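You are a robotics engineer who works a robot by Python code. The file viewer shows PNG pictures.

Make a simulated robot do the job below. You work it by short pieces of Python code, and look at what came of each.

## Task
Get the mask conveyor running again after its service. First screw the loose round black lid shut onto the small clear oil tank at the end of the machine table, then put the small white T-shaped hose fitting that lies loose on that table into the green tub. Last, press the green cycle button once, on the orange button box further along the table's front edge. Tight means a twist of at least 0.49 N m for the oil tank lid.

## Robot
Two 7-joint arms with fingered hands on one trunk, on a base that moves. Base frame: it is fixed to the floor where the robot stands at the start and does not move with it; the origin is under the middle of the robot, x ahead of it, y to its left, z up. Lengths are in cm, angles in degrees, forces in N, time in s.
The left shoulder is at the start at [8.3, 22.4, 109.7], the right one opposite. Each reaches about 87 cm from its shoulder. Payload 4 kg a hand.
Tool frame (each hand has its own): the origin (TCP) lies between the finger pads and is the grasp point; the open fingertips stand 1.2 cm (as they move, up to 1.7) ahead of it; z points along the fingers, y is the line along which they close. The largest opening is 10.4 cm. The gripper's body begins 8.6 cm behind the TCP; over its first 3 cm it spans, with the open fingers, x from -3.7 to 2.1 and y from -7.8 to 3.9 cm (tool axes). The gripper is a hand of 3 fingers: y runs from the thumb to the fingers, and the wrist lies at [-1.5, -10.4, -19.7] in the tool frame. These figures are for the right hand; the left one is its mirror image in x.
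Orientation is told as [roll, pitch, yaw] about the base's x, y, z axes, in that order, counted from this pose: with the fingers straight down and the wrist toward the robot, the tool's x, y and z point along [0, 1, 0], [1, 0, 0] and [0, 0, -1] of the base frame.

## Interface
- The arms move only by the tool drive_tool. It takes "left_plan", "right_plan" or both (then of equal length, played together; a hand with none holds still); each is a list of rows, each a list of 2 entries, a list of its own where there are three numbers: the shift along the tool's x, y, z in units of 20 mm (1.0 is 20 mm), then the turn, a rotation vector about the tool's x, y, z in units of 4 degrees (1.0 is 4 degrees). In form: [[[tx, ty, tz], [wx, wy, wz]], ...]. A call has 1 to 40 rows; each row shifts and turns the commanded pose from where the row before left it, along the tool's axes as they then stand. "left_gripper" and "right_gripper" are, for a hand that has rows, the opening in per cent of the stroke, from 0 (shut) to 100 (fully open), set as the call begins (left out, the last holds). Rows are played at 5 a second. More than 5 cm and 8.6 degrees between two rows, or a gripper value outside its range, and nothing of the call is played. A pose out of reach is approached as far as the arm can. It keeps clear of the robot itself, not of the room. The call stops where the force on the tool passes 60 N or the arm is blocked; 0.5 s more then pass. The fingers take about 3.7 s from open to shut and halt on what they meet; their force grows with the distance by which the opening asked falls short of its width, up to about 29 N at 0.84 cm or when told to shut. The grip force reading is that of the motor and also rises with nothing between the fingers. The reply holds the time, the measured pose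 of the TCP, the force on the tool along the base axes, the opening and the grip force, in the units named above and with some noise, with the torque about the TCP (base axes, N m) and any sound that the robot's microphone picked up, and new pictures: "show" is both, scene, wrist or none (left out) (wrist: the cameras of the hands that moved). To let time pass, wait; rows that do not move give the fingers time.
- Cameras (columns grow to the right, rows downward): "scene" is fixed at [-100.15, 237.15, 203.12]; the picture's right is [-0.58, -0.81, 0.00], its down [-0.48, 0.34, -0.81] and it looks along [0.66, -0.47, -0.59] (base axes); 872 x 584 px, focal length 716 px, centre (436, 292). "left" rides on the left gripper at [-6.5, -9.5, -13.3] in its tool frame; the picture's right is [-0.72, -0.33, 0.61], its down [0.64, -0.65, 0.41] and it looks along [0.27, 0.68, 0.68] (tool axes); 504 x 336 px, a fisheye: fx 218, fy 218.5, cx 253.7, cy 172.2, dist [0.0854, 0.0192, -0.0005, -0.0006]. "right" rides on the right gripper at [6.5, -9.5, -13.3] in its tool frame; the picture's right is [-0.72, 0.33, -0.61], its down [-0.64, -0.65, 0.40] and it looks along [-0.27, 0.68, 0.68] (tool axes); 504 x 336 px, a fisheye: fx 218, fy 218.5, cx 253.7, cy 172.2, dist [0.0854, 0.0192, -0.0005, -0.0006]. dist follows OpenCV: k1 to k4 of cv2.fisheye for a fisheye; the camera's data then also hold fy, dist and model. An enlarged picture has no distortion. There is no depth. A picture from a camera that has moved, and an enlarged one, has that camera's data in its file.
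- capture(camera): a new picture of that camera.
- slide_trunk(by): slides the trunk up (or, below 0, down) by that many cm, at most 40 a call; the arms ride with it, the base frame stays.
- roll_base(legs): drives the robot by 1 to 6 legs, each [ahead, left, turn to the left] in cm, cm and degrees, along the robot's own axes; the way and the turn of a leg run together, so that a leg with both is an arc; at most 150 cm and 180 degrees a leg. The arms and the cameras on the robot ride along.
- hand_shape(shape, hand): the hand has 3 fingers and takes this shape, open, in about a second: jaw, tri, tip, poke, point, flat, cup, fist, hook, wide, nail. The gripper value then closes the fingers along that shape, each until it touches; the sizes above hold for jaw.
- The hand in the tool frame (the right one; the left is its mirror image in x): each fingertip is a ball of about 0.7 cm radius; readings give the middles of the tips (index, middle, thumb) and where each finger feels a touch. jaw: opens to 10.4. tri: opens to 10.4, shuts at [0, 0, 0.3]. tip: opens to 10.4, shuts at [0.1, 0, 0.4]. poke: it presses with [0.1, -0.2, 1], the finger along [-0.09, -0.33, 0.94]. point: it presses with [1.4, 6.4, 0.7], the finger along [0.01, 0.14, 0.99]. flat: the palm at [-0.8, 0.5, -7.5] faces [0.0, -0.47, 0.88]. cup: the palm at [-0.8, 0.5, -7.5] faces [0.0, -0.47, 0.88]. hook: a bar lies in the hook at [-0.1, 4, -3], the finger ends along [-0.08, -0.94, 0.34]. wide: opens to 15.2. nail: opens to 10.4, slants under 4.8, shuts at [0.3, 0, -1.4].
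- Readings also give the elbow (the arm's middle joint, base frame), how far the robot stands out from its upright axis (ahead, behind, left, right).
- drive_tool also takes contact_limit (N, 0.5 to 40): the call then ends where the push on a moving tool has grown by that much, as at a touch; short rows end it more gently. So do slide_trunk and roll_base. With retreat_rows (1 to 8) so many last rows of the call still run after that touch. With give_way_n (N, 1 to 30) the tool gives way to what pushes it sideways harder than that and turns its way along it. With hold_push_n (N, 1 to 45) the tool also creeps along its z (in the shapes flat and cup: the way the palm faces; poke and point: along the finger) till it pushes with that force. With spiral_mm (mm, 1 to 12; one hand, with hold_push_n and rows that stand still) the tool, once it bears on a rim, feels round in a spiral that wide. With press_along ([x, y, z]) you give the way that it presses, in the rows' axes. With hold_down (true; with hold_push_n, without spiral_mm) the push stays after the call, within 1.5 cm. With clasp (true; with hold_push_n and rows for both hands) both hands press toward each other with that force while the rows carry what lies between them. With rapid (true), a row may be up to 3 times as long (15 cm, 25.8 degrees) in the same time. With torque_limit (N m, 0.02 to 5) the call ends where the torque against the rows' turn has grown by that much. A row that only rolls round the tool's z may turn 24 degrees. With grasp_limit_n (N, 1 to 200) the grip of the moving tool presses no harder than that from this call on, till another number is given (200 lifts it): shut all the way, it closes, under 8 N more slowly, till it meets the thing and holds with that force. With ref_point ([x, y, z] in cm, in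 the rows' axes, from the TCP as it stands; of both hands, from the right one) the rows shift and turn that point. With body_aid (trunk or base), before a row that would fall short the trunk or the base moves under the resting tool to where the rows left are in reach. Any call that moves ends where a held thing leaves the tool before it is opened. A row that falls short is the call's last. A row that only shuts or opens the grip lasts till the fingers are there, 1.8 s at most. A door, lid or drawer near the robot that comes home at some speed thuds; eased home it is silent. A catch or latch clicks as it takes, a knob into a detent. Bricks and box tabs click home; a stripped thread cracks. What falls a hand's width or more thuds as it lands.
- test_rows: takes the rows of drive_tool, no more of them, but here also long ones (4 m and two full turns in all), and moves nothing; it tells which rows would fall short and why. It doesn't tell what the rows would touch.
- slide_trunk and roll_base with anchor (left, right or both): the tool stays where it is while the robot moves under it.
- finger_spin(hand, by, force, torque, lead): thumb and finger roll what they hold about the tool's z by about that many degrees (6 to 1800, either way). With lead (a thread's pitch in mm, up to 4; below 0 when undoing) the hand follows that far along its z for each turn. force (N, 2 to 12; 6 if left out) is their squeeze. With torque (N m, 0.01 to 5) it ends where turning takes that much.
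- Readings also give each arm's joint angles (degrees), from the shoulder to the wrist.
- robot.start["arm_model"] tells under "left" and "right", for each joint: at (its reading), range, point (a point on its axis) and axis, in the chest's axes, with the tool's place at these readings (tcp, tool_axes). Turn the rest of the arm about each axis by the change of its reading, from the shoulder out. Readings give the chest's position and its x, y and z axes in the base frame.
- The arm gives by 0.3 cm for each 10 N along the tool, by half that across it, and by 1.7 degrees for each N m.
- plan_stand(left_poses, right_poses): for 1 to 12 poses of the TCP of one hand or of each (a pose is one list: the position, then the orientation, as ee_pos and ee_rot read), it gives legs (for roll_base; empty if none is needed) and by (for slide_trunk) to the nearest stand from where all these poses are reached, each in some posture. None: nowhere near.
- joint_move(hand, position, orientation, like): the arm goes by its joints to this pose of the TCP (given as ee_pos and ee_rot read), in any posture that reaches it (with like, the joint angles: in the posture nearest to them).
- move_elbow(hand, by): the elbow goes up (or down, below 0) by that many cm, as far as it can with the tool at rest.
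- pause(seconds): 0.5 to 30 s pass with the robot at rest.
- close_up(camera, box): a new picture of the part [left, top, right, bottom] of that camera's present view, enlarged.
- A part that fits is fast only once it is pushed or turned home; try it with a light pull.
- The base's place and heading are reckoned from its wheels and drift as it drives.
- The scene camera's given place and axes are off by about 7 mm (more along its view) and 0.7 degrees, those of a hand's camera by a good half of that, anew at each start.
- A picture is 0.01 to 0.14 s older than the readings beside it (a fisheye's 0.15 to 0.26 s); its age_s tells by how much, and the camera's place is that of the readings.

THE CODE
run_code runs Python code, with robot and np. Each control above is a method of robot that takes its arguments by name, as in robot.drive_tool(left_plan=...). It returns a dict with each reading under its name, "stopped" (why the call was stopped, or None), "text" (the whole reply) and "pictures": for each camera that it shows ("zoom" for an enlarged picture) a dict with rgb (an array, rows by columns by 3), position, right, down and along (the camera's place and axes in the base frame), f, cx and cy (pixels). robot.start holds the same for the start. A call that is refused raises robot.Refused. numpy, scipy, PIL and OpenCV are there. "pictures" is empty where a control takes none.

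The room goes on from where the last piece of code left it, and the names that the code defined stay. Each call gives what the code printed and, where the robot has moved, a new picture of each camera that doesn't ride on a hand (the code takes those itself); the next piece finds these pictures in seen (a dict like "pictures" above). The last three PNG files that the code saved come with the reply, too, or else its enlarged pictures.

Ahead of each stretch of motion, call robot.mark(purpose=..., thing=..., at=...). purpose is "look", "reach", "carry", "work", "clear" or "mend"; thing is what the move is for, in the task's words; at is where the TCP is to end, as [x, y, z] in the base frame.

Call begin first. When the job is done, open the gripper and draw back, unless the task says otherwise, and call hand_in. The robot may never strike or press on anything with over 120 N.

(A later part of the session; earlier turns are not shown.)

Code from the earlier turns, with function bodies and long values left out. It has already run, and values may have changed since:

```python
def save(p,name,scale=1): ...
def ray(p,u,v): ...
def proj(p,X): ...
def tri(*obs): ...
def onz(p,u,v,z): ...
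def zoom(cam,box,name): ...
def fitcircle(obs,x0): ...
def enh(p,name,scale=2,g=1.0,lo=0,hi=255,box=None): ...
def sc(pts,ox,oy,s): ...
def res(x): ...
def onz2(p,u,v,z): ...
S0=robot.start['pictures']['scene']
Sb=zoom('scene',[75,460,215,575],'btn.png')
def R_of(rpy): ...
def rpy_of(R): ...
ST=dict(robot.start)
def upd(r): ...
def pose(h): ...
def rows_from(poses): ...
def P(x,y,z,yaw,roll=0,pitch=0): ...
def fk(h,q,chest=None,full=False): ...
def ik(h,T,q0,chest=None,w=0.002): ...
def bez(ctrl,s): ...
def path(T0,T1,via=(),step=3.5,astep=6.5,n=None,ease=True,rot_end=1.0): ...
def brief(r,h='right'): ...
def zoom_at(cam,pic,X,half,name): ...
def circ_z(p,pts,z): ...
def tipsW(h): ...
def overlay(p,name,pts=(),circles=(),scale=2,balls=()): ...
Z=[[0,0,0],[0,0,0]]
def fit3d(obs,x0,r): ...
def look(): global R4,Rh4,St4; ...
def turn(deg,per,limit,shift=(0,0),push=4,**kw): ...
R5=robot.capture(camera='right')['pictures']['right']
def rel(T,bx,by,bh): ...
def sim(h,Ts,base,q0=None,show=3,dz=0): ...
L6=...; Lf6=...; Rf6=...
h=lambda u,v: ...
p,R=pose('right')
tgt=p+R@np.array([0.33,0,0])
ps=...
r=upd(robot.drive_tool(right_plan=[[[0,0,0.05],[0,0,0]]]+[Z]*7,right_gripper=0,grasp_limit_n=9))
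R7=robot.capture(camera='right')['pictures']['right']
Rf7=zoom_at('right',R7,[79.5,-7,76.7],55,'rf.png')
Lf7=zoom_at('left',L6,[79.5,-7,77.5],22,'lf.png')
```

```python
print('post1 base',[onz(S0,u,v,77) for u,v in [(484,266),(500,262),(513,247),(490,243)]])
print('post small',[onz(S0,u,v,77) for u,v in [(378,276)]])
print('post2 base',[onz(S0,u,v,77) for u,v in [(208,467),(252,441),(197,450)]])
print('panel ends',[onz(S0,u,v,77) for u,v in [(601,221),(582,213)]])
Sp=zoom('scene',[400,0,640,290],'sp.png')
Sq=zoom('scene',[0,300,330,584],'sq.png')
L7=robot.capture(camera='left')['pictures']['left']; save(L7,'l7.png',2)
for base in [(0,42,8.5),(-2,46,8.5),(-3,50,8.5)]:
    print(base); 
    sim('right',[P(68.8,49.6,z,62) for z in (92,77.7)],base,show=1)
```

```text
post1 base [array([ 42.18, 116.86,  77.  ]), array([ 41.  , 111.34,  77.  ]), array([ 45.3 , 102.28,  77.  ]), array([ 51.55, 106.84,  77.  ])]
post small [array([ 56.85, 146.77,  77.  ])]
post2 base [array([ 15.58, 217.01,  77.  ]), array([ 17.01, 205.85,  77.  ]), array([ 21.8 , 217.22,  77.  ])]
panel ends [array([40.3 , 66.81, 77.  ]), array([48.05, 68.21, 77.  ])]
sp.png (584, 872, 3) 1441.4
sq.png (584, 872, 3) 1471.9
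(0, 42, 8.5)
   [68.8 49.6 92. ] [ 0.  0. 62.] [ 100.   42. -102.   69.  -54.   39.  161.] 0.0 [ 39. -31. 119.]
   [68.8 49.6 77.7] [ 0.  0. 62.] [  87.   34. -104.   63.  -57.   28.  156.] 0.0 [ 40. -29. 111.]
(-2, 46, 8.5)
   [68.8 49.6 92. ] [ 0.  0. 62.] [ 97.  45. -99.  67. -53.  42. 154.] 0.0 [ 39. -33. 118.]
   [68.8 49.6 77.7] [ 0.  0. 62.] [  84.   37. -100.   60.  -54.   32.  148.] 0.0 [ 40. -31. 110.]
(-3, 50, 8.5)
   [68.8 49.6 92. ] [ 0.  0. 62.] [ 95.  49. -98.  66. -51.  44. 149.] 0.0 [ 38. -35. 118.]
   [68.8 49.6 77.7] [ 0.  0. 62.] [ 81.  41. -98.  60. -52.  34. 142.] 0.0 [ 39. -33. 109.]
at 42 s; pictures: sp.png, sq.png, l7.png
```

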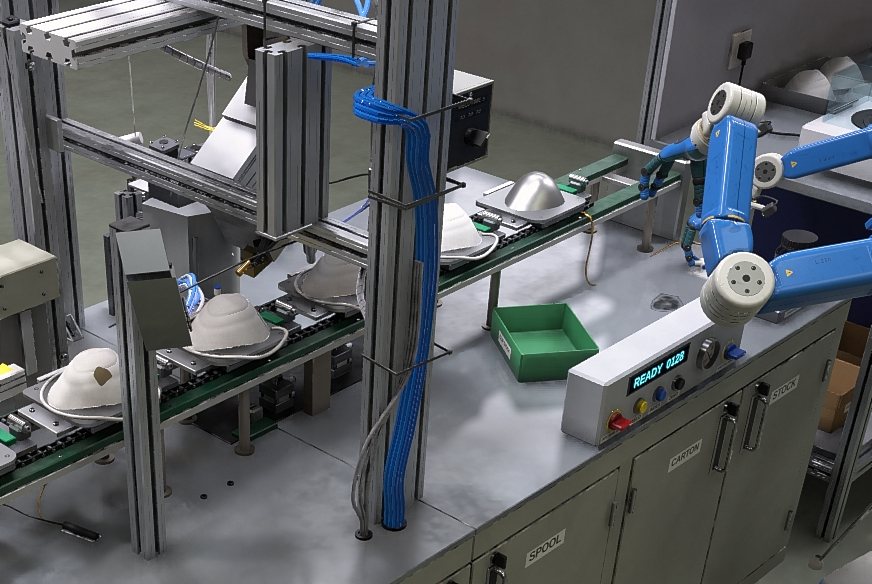

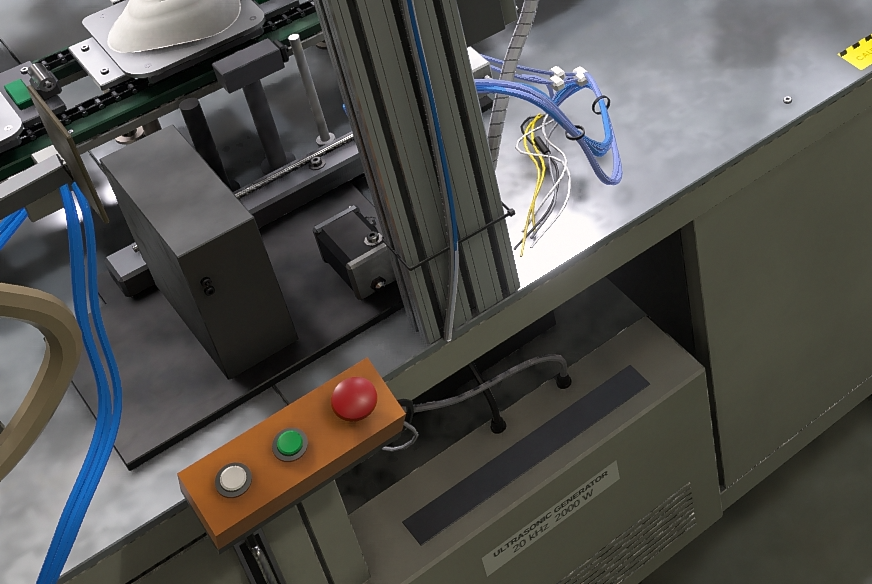

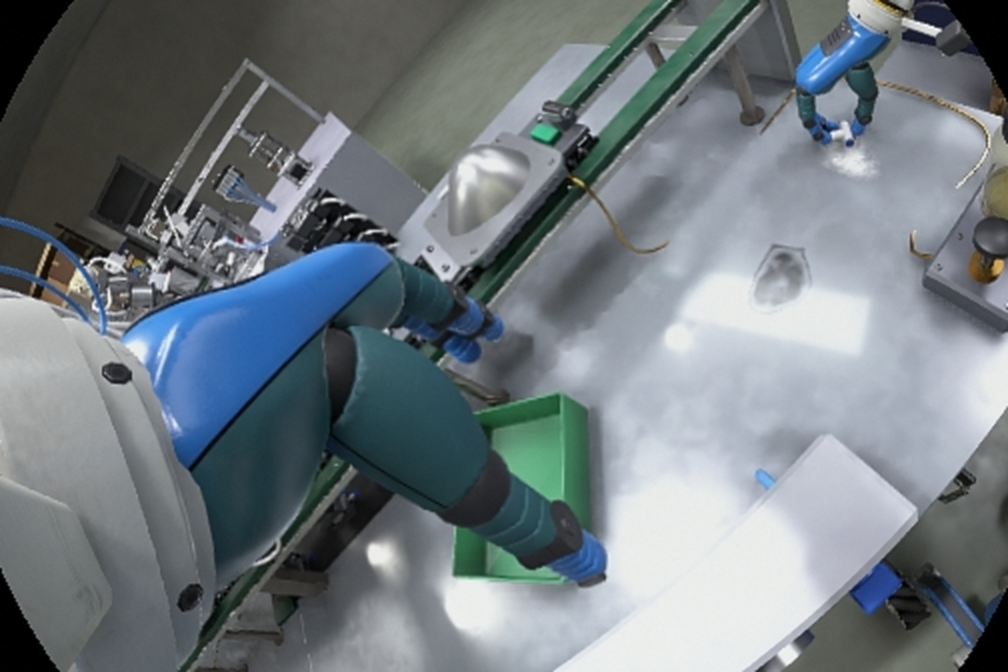

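```python
print('tub',[onz(L7,u/2,v/2,82.5) for u,v in [(560,393),(454,576)]])
robot.mark(purpose='carry',thing='white T-shaped hose fitting',at=[68.8,49.6,77.7])
p,R=pose('right')
ps=path(pose('right'),P(76.3,-5.0,88,55),via=[[p[0],p[1],84]],step=1.8)
r=upd(robot.drive_tool(right_plan=rows_from(ps))); brief(r)
R7=robot.capture(camera='right')['pictures']['right']
Rf7=zoom_at('right',R7,pose('right')[0],55,'rf.png'); save(Rf7,'rf.png',1)
```

```text
tub [array([74.3 , 38.83, 82.5 ]), array([63.59, 59.88, 82.5 ])]
t 44.5 stopped: None
   ee_pos [76.13, -4.83, 87.92]
   ee_rot [-0.1, 0.3, 55.2]
   ft_force [-0.2, 0.9, 0.1]
   moment [0.0, 0.03, 0.0]
   width 1.43
   finger_force 6.6
   fingertips [[0.58, 1.6, 0.46], [-1.1, 0.64, 0.46], [0.05, -1.85, 0.25]]
   joint angles [94.6, 41.5, -100.3, 66.2, -53.3, 38.4, 153.8]
  * right_touch [[0.58, 1.03, 0.43], [-1.14, 0.12, 0.49], [0.05, -1.27, 0.45]]
  * right joints allow a turn about the tool's z of [10.0, -40.0]
rf.png (504, 504, 3) 938.2
at 45 s; pictures: scene, rf.png
```

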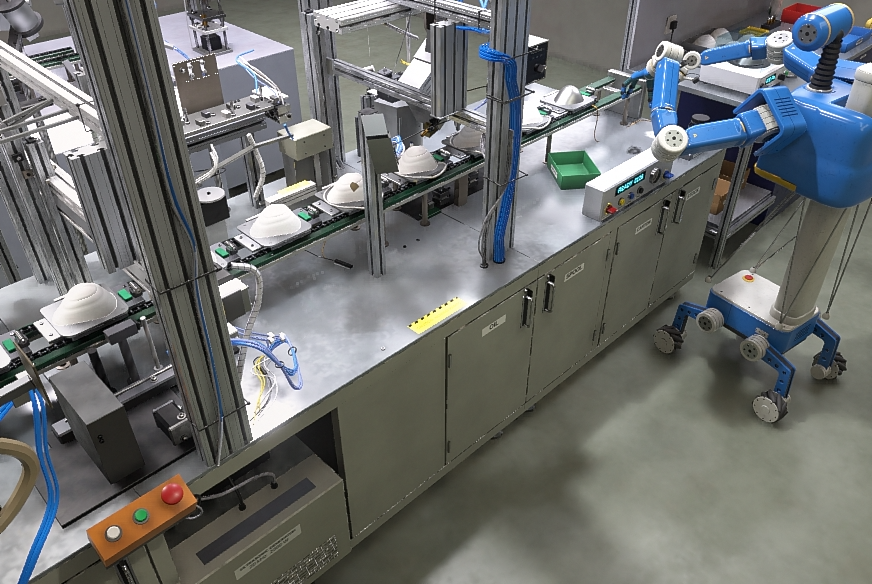

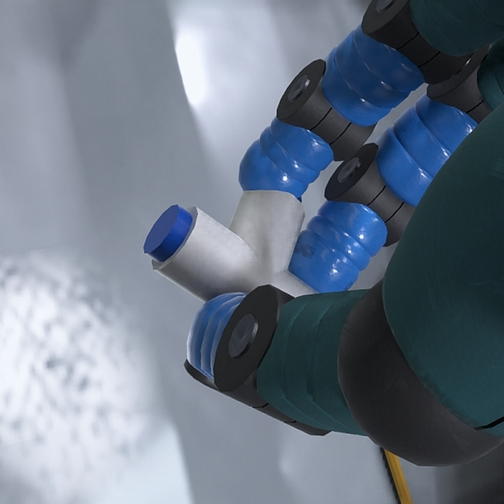

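```python
r=upd(robot.roll_base(legs=[[-4.0,44.3,8.5]])); brief(r); print(r['robot x, y, heading'],r['left_ee_pos'])
R8=robot.capture(camera='right')['pictures']['right']; overlay(R8,'r8.png',pts=[[74.2,38.7,82.5],[63.6,59.9,82.5],[57.3,48.6,82.5],[80.5,50.3,82.5],[*pose('right')[0][:2],76.3]])
L8=robot.capture(camera='left')['pictures']['left']; overlay(L8,'l8.png',pts=[[74.2,38.7,82.5],[63.6,59.9,82.5],[57.3,48.6,82.5],[80.5,50.3,82.5],[*pose('right')[0][:2],76.3]])
```

```text
t 47.7 stopped: None
   ee_pos [68.99, 49.22, 87.89]
   ee_rot [-0.2, -0.1, 63.7]
   ft_force [0.1, -0.2, -0.5]
   moment [-0.02, -0.01, -0.01]
   width 1.39
   finger_force 6.0
   fingertips [[0.58, 1.6, 0.46], [-1.11, 0.7, 0.5], [-0.09, -1.94, 0.31]]
   joint angles [94.5, 41.6, -100.2, 66.4, -53.3, 38.0, 153.7]
  * right_touch [[0.55, 1.14, 0.36], [-1.09, 0.09, 0.54], [0.03, -1.31, 0.38]]
[-0.66, 43.35, 8.5] [44.07, 84.36, 106.44]
at 48 s; pictures: scene, r8.png, l8.png
```

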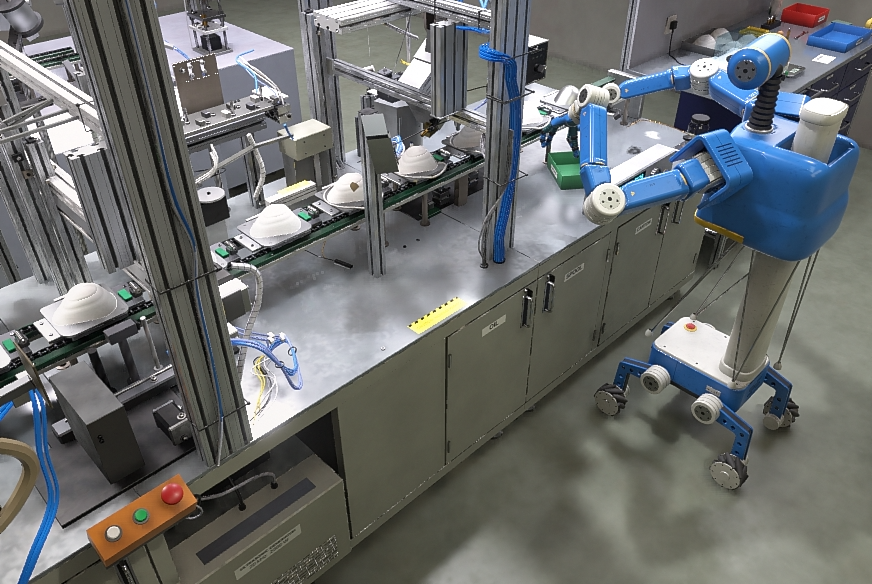

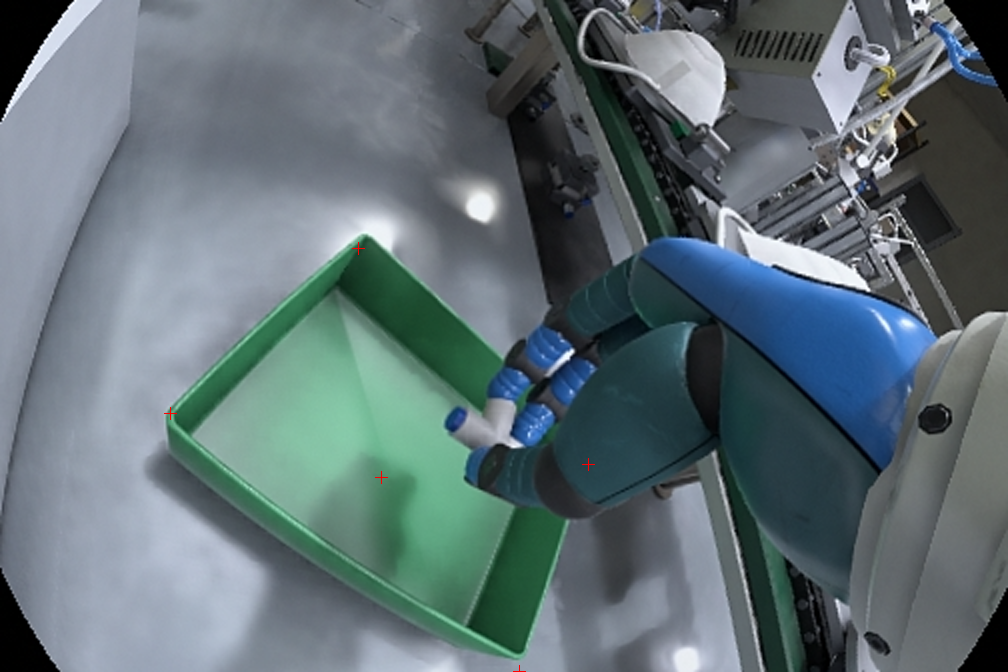

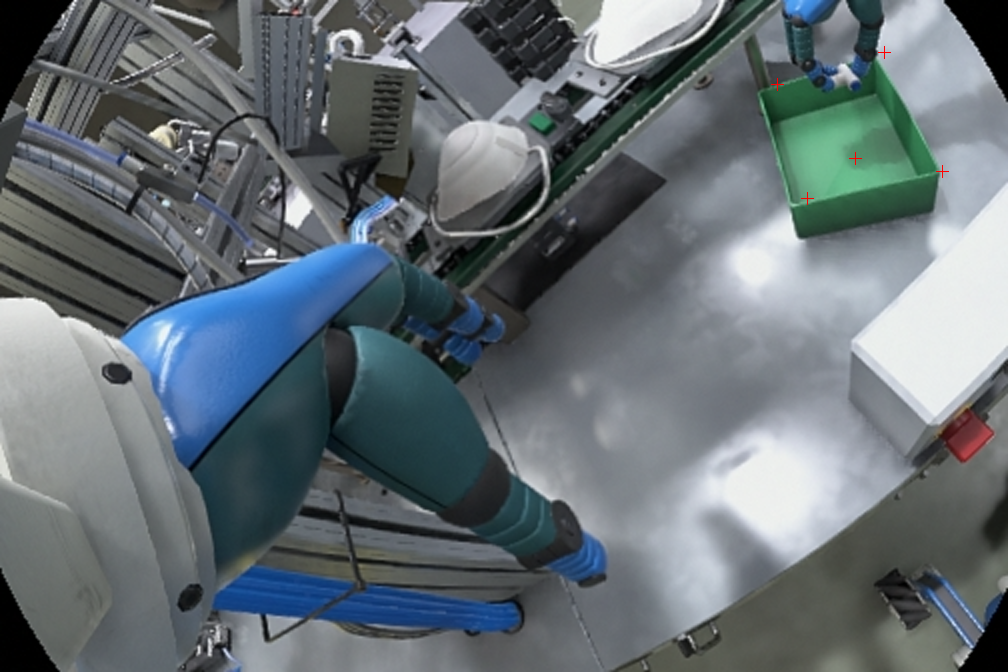

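```python
ps=path(pose('right'),P(69.0,49.8,79.0,62.5),step=2.0)
r=upd(robot.drive_tool(right_plan=rows_from(ps))); print(r['stopped'],r['right_ee_pos'],r['right_ft_force'])
p=pose('right')[0]
ps=[pose('right')]+[P(p[0],p[1],z,62.5) for z in (78.5,78.1,77.8,77.6,77.4,77.25)]
r=upd(robot.drive_tool(right_plan=rows_from(ps),contact_limit=2.5)); brief(r)
R9=robot.capture(camera='right')['pictures']['right']
Rf7=zoom_at('right',R9,pose('right')[0],70,'rf.png'); save(Rf7,'rf.png',1.5)
Lf7=zoom_at('left',L8,[69,50,79],45,'lf.png'); save(Lf7,'lf.png',1.5)
```

```text
None [68.93, 49.91, 78.94] [-0.2, 0.3, -0.1]
t 52.0 stopped: stopped in row 6 (right hand): the force on the tool changed by as much as was asked; the commanded pose now lies on the row's line, as far along as the tool got
   ee_pos [69.07, 49.73, 77.68]
   ee_rot [0.1, 0.2, 62.3]
   ft_force [0.1, -0.1, 0.7]
   moment [0.01, -0.01, 0.01]
   width 1.45
   finger_force 7.4
   fingertips [[0.58, 1.6, 0.46], [-0.99, 0.65, 0.47], [0.0, -1.73, 0.31]]
   joint angles [85.6, 34.6, -101.9, 59.9, -54.6, 30.7, 151.2]
  * right_touch [[0.52, 1.15, 0.36], [-0.89, 0.21, 0.54], [0.12, -1.28, 0.41]]
  * right joints allow a turn about the tool's z of [10.0, -30.0]
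  * stopped in row 6 (right hand) the force on the tool changed by as much as was asked; the commanded pose now lies on the row's line, as far along as the tool got
rf.png (504, 504, 3) 715.4
lf.png (504, 504, 3) 592.7
at 52 s; pictures: scene, rf.png, lf.png
```

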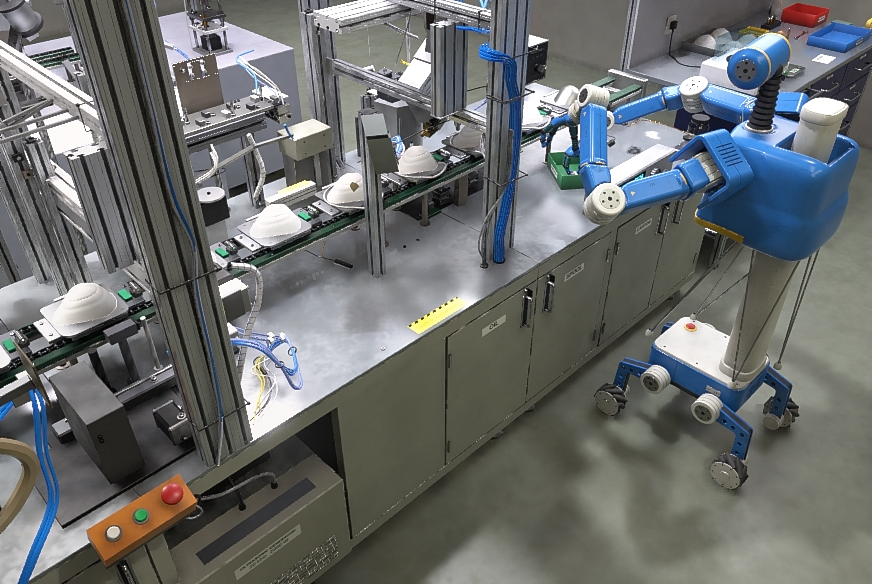

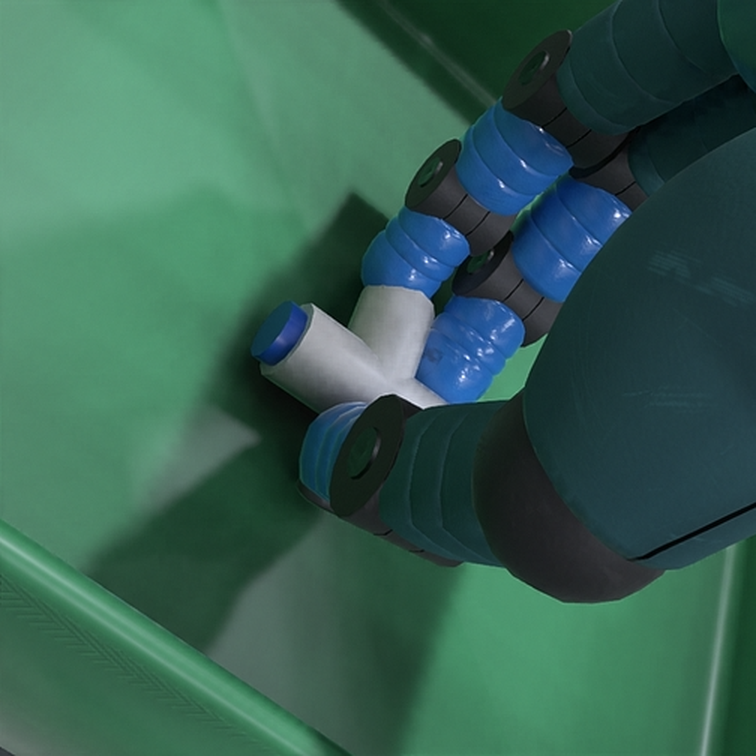

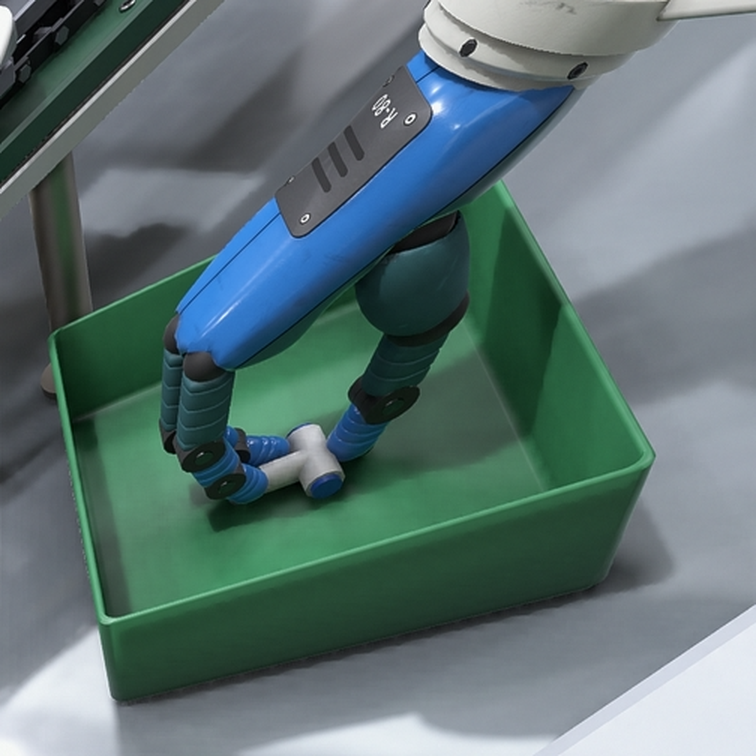

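```python
p,R=pose('right')
ps=path(pose('right'),P(46,35,101,85),via=[[p[0],p[1],96],[64,47,101]],step=3.5)
t=robot.test_rows(right_plan=rows_from(ps)); print(t['text']); print([x[0].round(1).tolist() for x in ps])
if 'every row' in t['text']:
    robot.mark(purpose='clear',thing='white T-shaped hose fitting',at=[46,35,101])
    r=upd(robot.drive_tool(right_plan=[Z]*6+rows_from(ps),right_gripper=42)); brief(r); print(r['stands out'],r['right_elbow'])
    Lf7=zoom_at('left',L8,[69,50,79],55,'lf.png'); save(Lf7,'lf.png',1.5)
    R9=robot.capture(camera='right')['pictures']['right']; save(R9,'r9.png',2)
```

```text
every row is in reach
right fingertips at the last pose, as now bent (base frame): [[45.4, 36.5, 100.4], [46.9, 35.4, 100.4], [45.7, 33.1, 100.5]]
[[69.1, 49.7, 77.7], [69.1, 49.7, 78.8], [69.0, 49.7, 81.1], [68.8, 49.6, 84.4], [68.3, 49.3, 87.6], [67.5, 48.8, 90.7], [66.3, 48.1, 93.6], [64.4, 47.0, 96.1], [62.2, 45.5, 97.9], [59.6, 43.9, 99.2], [57.0, 42.2, 100.0], [54.3, 40.5, 100.5], [51.6, 38.7, 100.8], [48.9, 36.9, 101.0], [47.0, 35.6, 101.0], [46.0, 35.0, 101.0]]
t 57.6 stopped: None
   ee_pos [45.83, 34.89, 100.64]
   ee_rot [0.1, -0.5, 85.0]
   ft_force [0.2, 0.4, 0.5]
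   moment [0.01, 0.03, 0.0]
   width 4.47
   finger_force 0.0
   fingertips [[0.54, 2.93, 0.39], [-1.03, 3.0, 0.4], [0.02, -2.9, 0.33]]
   joint angles [104.5, 88.8, -93.4, 121.8, -49.5, 50.2, 145.6]
  * right joints allow a turn about the tool's z of [10.0, -330.0]
[58.6, 33.0, 59.0, 56.7] [27.23, -2.09, 123.46]
lf.png (504, 504, 3) 470.5
at 58 s; pictures: scene, lf.png, r9.png
```

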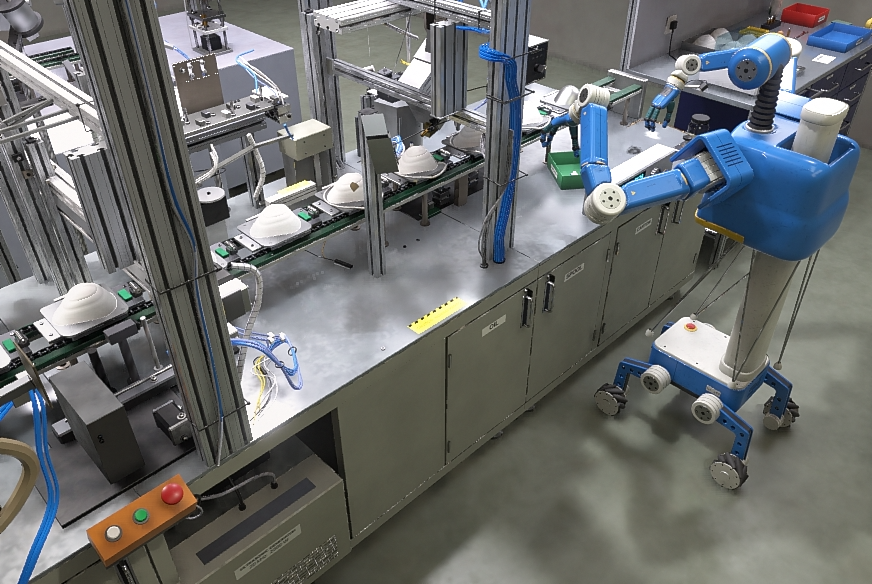

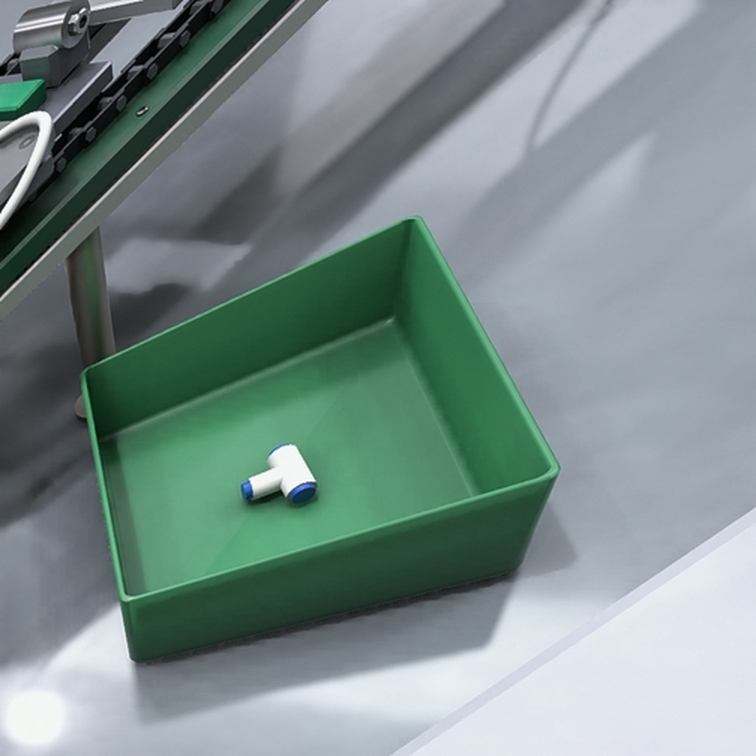

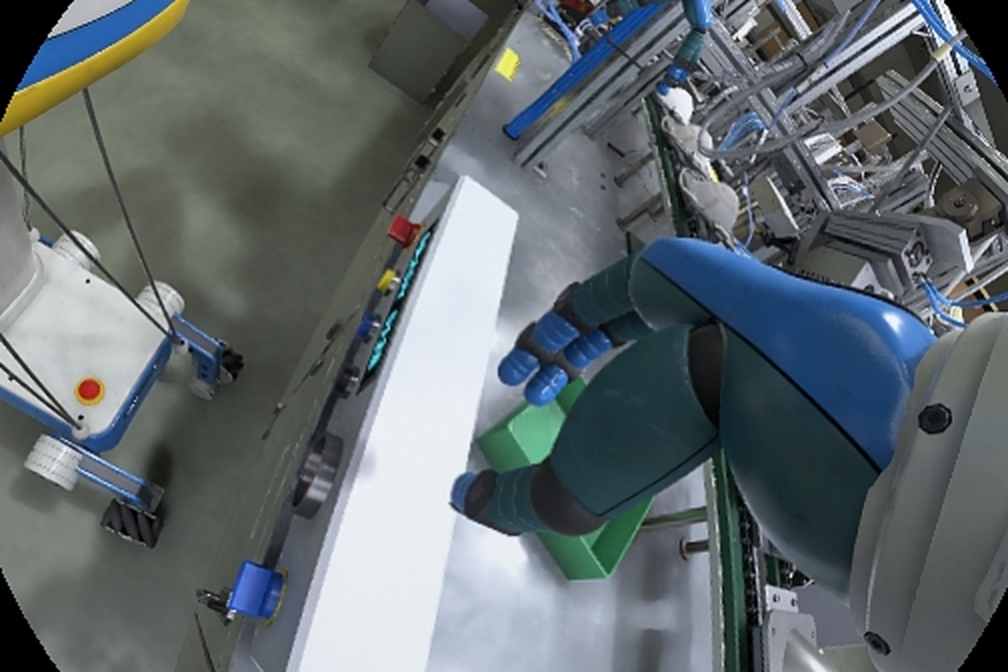

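```python
print('wall',[onz(R5,u/2,v/2,0) for u,v in [(400,62),(560,120),(740,215)]])
def torel(X):
    bx,by,bh=ST['robot x, y, heading']; a=np.radians(bh); d=np.array(X[:2])-[bx,by]
    return np.array([d[0]*np.cos(a)+d[1]*np.sin(a),-d[0]*np.sin(a)+d[1]*np.cos(a)]).round(1)
print('edge',[torel(onz(S0,u,v,76.5)) for u,v in [(718,160),(600,228),(440,322),(340,388),(200,478),(30,577)]])
print('edge L',[torel(onz(L8,u/2,v/2,76)) for u,v in [(612,670),(760,592),(900,487)]])
print('hose L',torel(onz(L8,505/2,618/2,76)))
print('post2',[torel(onz(S0,u,v,76.5)) for u,v in [(208,467),(252,441)]],'gen',torel(onz(S0,352,545,0)),'btn',torel(onz(Sb,416,279,82)))
Rfar=zoom('right',[170,0,310,80],'far.png'); save(Rfar,'far.png',2)
```

```text
wall [array([-137.51,   61.82,    0.  ]), array([-158.04,  185.31,    0.  ]), array([-203.72,  588.14,    0.  ])]
edge [array([ 40. , -56.7]), array([41.9, 20.5]), array([43.2, 95.5]), array([ 41.7, 132.3]), array([ 40.6, 172.1]), array([ 41.9, 207.8])]
edge L [array([41.6, 50.1]), array([41.5, 33.9]), array([41.8, 19.1])]
hose L [51.5 60.2]
post2 [array([ 42.2, 169.2]), array([ 41.9, 157.9])] gen [ 48.6 129.6] btn [ 35.7 186.8]
far.png (504, 504, 3) 645.2
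at 58 s; pictures: far.png
```

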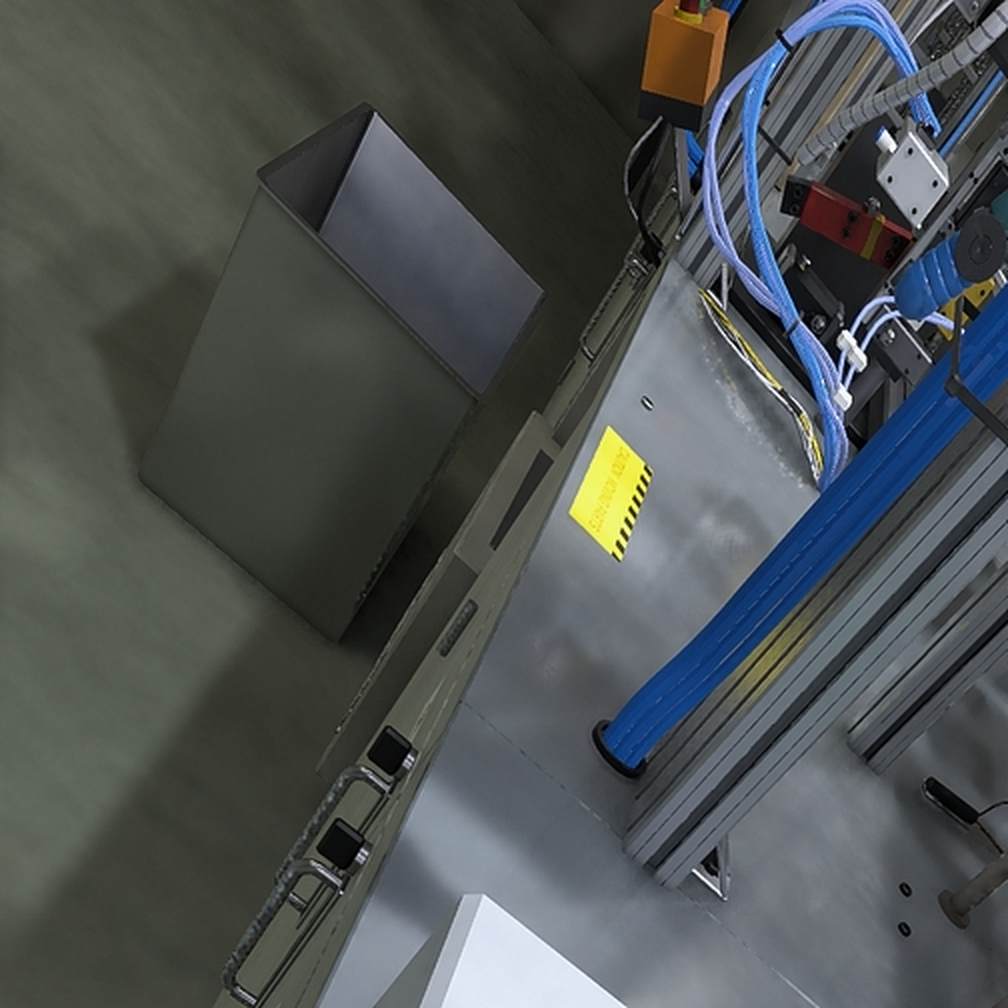

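```python
b1=onz(Rfar,*h(138,477),0); b2=onz(Rfar,*h(338,641),0); print('bin',b1,b2,torel(b1),torel(b2))
for z in (40,50,55,60): print(z,[torel(onz(Rfar,*h(u,v),z)) for u,v in [(258,175),(480,400),(546,292),(368,104)]])
print('box corners',tri((Rfar,*h(652,14)),(Sb,701,209)),tri((Rfar,*h(716,28)),(Sb,607,70)))
print('box bottom',tri((Rfar,*h(640,90)),(Sb,694,249)))
```

```text
bin [-31.06 230.98   0.  ] [  2.33 236.76   0.  ] [ -2.3 190.1] [ 31.5 190.9]
40 [array([ -3.7, 195.3]), array([ 31.7, 193.4]), array([ 30.8, 250.2]), array([ -3.8, 250.5])]
50 [array([  1.7, 165.7]), array([ 32.3, 164.2]), array([ 31.6, 213.2]), array([  1.6, 213.5])]
55 [array([  4.4, 151. ]), array([ 32.6, 149.5]), array([ 31.9, 194.7]), array([  4.3, 194.9])]
60 [array([  7.1, 136.2]), array([ 32.9, 134.8]), array([ 32.3, 176.2]), array([  7.1, 176.4])]
box corners (array([  0.47, 223.3 ,  85.54]), [0.19, 0.19]) (array([  6.26, 224.34,  89.  ]), [0.05, 0.05])
box bottom (array([  3.12, 223.62,  80.37]), [0.24, 0.24])
at 58 s; pictures: none, as the robot has not moved
```

```python
robot.mark(purpose='reach',thing='green cycle button',at=[1.8,233.5,89])
r=upd(robot.roll_base(legs=[[-21,6,0],[-6,142,0]])); brief(r,'left'); print(r['robot x, y, heading'],r['right_ee_pos'],r['chest position'])
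L10=robot.capture(camera='left')['pictures']['left']; save(L10,'l10.png',2)
R10=robot.capture(camera='right')['pictures']['right']; save(R10,'r10.png',2)
```

```text
t 66.2 stopped: None
   ee_pos [-5.1, 228.32, 106.63]
   ee_rot [0.0, 0.2, 7.8]
   ft_force [0.3, -0.1, -0.2]
   moment [0.0, 0.01, 0.02]
   width 10.34
   finger_force 0.1
   fingertips [[-0.59, 5.87, 0.29], [1.11, 5.9, 0.41], [0.05, -5.93, 0.14]]
   joint angles [38.2, 71.5, 3.2, 117.3, 71.5, -102.5, 35.2]
[-51.17, 188.1, 7.5] [-4.19, 178.9, 100.65] [-50.83, 188.14, 109.25]
at 66 s; pictures: scene, l10.png, r10.png
```

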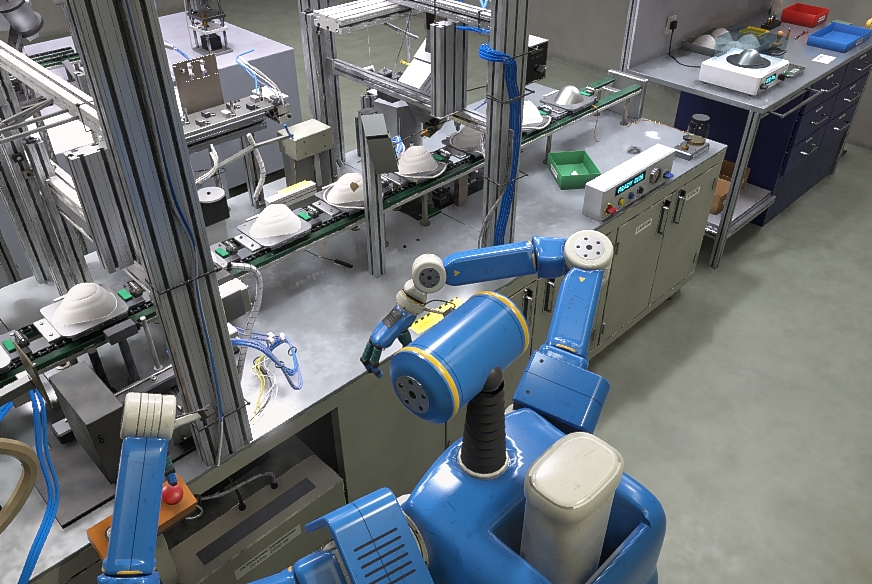

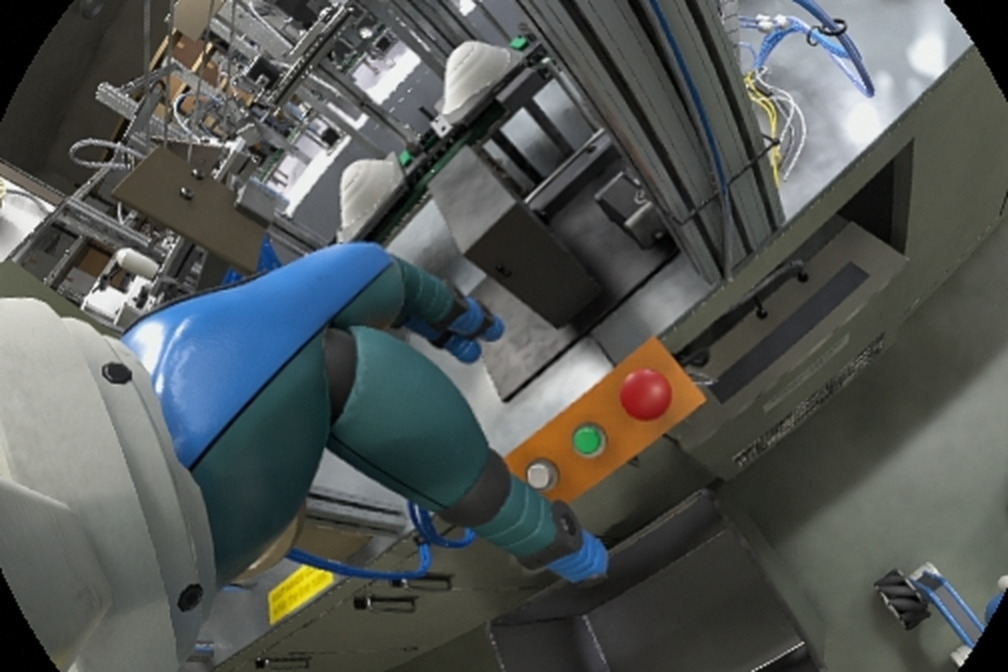

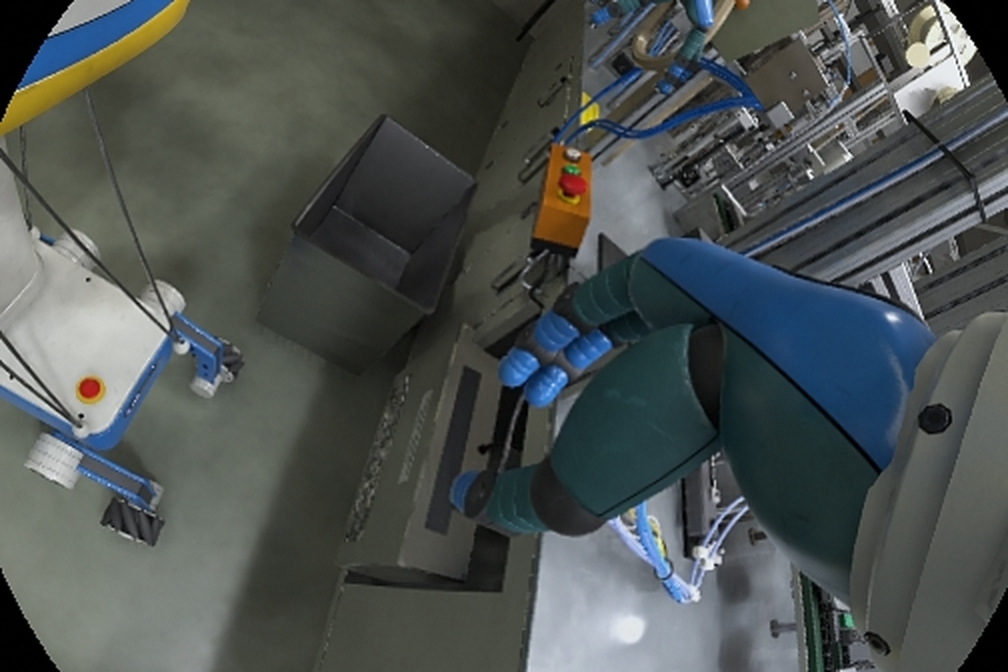

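```python
Lb=zoom('left',[250,160,360,260],'lb.png'); save(Lb,'lb.png',2)
Rb=zoom('right',[258,66,312,130],'rb.png'); save(Rb,'rb.png',2)
Sd0=zoom('scene',[530,100,740,230],'sd0.png')
Sbefore=robot.capture(camera='scene')['pictures']['scene']
```

```text
lb.png (504, 504, 3) 903.0
rb.png (504, 504, 3) 1526.1
sd0.png (584, 872, 3) 2972.2
at 66 s; pictures: lb.png, rb.png, sd0.png
```

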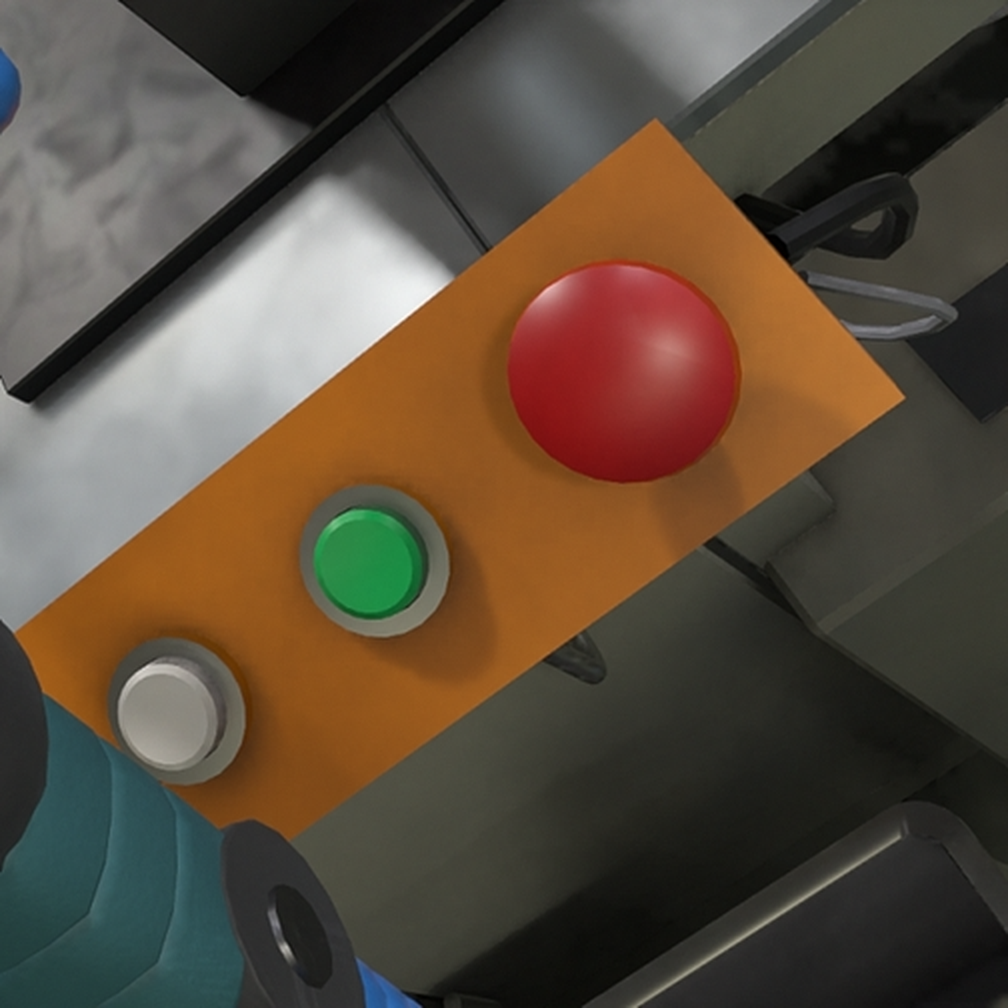

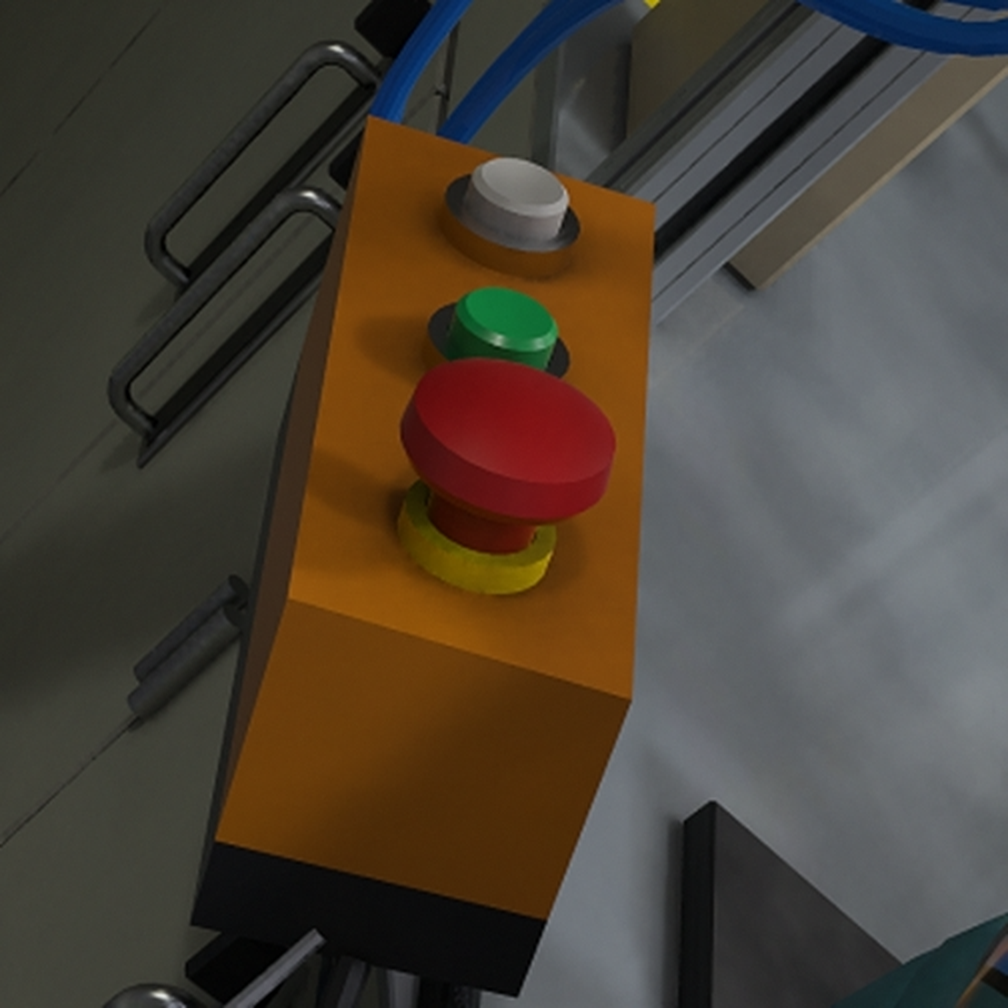

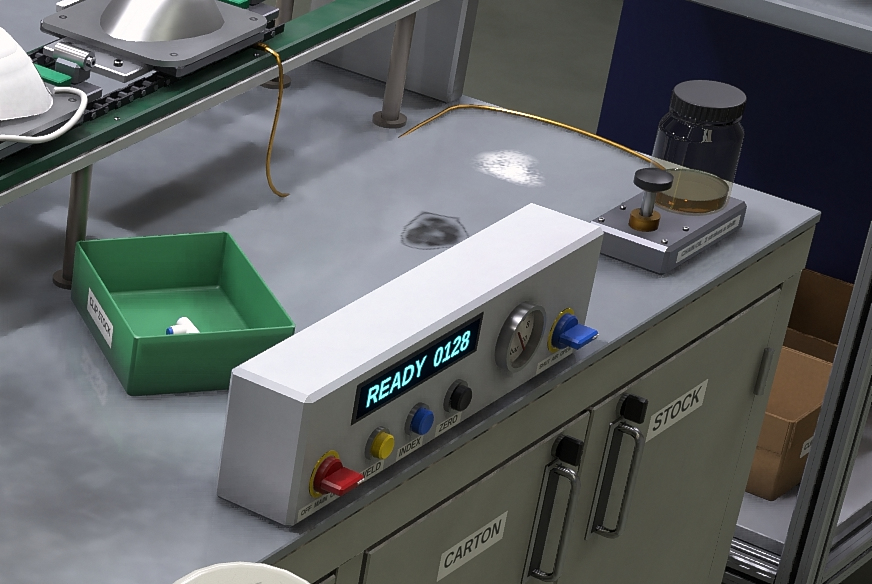

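```python
G,e=tri((Lb,*h(367,563)),(Rb,*h(507,314))); print('green',G,e)
W,e=tri((Lb,*h(165,715)),(Rb,*h(520,182))); print('white',W,e)
RD,e=tri((Lb,*h(621,372)),(Rb,*h(511,416))); print('red',RD,e)
c1,e1=tri((Lb,*h(905,398)),(Rb,*h(289,599))); c2,e2=tri((Lb,*h(656,118)),(Rb,*h(631,700))); c3,e3=tri((Lb,*h(15,632)),(Rb,*h(656,205)))
print(c1,c2,c3,e1,e2,e3)
n=np.cross(c2-c1,c3-c2); n/=np.linalg.norm(n); print('normal',n,np.degrees(np.arccos(n[2])),np.degrees(np.arctan2(-n[1],-n[0])))
tipL=np.array([-0.1,-0.2,1.0]); fdir=np.array([0.09,-0.33,0.94])
for pitch in (-25,-30,-35,-45):
    Rp=R_of([0,pitch,8.5]); print(pitch,'finger',(Rp@fdir).round(2),'angle to normal',np.degrees(np.arccos(-(Rp@fdir)@n/np.linalg.norm(fdir))).round(1))
    Tpre=(G+n*3-Rp@tipL,Rp); Tp=(G-n*0.8-Rp@tipL,Rp)
    ps=path(pose('left'),Tpre)+[Tp]
    print(robot.test_rows(left_plan=rows_from(ps))['text'])
    print('red in tool',(Rp.T@(RD-(G-Rp@tipL))).round(1),'white',(Rp.T@(W-(G-Rp@tipL))).round(1))
```

```text
green [  1.73 232.62  88.49] [0.05, 0.05]
white [  0.98 237.88  88.54] [0.05, 0.05]
red [  1.86 226.28  89.79] [0.08, 0.08]
[  0.68 222.74  85.79] [  6.77 223.58  88.71] [  3.9  240.36  89.41] [0.06, 0.06] [0.02, 0.02] [0.03, 0.03]
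normal [-0.417 -0.109  0.902] 25.563028981177556 14.637283011130847
-25 finger [ 0.08  0.1  -0.99] angle to normal 19.9
every row is in reach
left fingertips at the last pose, as now bent (base frame): [[7.1, 233.1, 91.0], [7.0, 234.8, 91.0], [-3.5, 232.1, 86.2]]
red in tool [-6.4 -0.4 -0.5] white [ 5.2 -0.1  1. ]
-30 finger [ 0.17  0.12 -0.98] angle to normal 15.0
every row is in reach
left fingertips at the last pose, as now bent (base frame): [[6.8, 233.1, 91.5], [6.7, 234.8, 91.4], [-3.4, 232.1, 85.7]]
red in tool [-6.4 -0.3 -0.5] white [ 5.2 -0.1  1. ]
-35 finger [ 0.25  0.13 -0.96] angle to normal 10.1
every row is in reach
left fingertips at the last pose, as now bent (base frame): [[6.5, 233.0, 91.9], [6.4, 234.7, 91.9], [-3.1, 232.2, 85.2]]
red in tool [-6.4 -0.1 -0.5] white [ 5.2 -0.1  1. ]
-45 finger [ 0.41  0.15 -0.9 ] angle to normal 2.5
every row is in reach
left fingertips at the last pose, as now bent (base frame): [[5.7, 232.9, 92.6], [5.6, 234.6, 92.6], [-2.6, 232.3, 84.4]]
red in tool [-6.4  0.1 -0.5] white [ 5.2 -0.1  1. ]
at 66 s; pictures: scene
```

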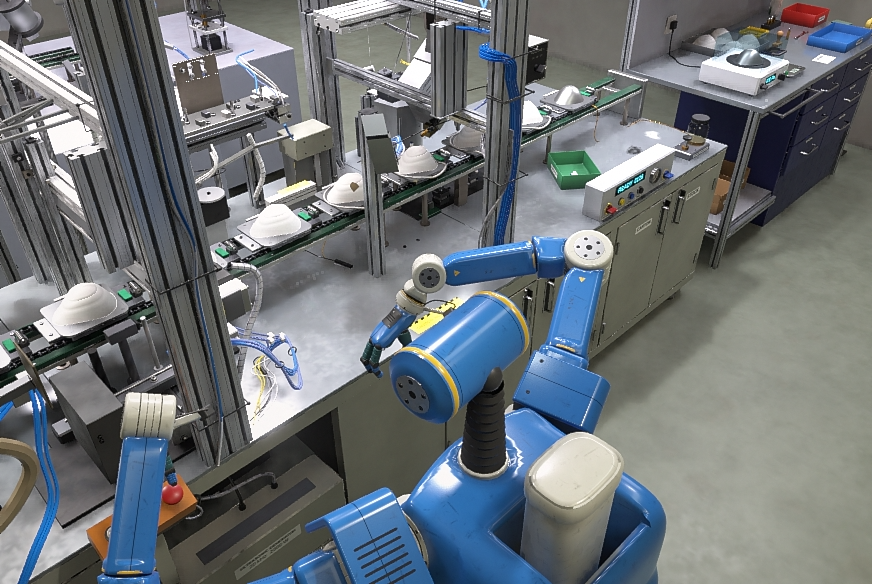

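```python
n=np.array([-0.417,-0.066,0.906]); n/=np.linalg.norm(n)
Rp=R_of([0,-35,8.5]); Tpre=(G+n*2.5-Rp@tipL,Rp)
robot.mark(purpose='reach',thing='green cycle button',at=Tpre[0].round(1).tolist())
r=upd(robot.hand_shape(shape='poke',hand='left')); brief(r,'left')
ps=path(pose('left'),Tpre,via=[Tpre[0]+n*7],step=2.8,astep=5.5)
r=upd(robot.drive_tool(left_plan=rows_from(ps))); brief(r,'left'); print(r['left_elbow'])
L11=robot.capture(camera='left')['pictures']['left']
tw=tipsW('left'); print(tw)
Lb2=zoom_at('left',L11,G+n,60,'lb.png'); overlay(Lb2,'lb.png',pts=[G],balls=tw[:1])
Rb2=zoom_at('right',R10,G+n*2,26,'rb.png'); overlay(Rb2,'rb.png',pts=[G],balls=tw[:1])
```

```text
t 67.8 stopped: None
   ee_pos [-5.25, 228.51, 106.55]
   ee_rot [-0.1, 0.2, 7.8]
   ft_force [-0.1, -0.1, -0.3]
   moment [0.0, 0.02, 0.01]
   width 0.0
   finger_force 0.1
   fingertips [[0.0, 1.23, 0.67], [0.83, -0.3, -4.21], [-3.51, 4.01, -3.08]]
   joint angles [38.1, 71.5, 3.2, 117.3, 71.5, -102.5, 35.1]
t 71.0 stopped: None
   ee_pos [0.37, 232.46, 92.01]
   ee_rot [-0.1, -35.1, 8.5]
   ft_force [-0.9, -0.8, 0.4]
   moment [0.01, 0.0, 0.0]
   width 0.0
   finger_force 0.1
   fingertips [[0.01, 1.29, 0.59], [0.86, -0.3, -4.68], [-3.73, 3.97, -3.13]]
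   joint angles [-1.6, 49.5, 10.1, 125.6, 29.0, -50.9, 27.2]
  * left joints allow a turn about the tool's z of [30.0, -270.0]
[-48.19, 236.29, 88.78]
[[  1.748 232.675  92.269]
 [ -2.662 232.885  95.665]
 [  2.349 228.99   96.859]]
lb.png (504, 504, 3) 822.5
rb.png (504, 504, 3) 1760.5
at 71 s; pictures: scene, lb.png, rb.png
```

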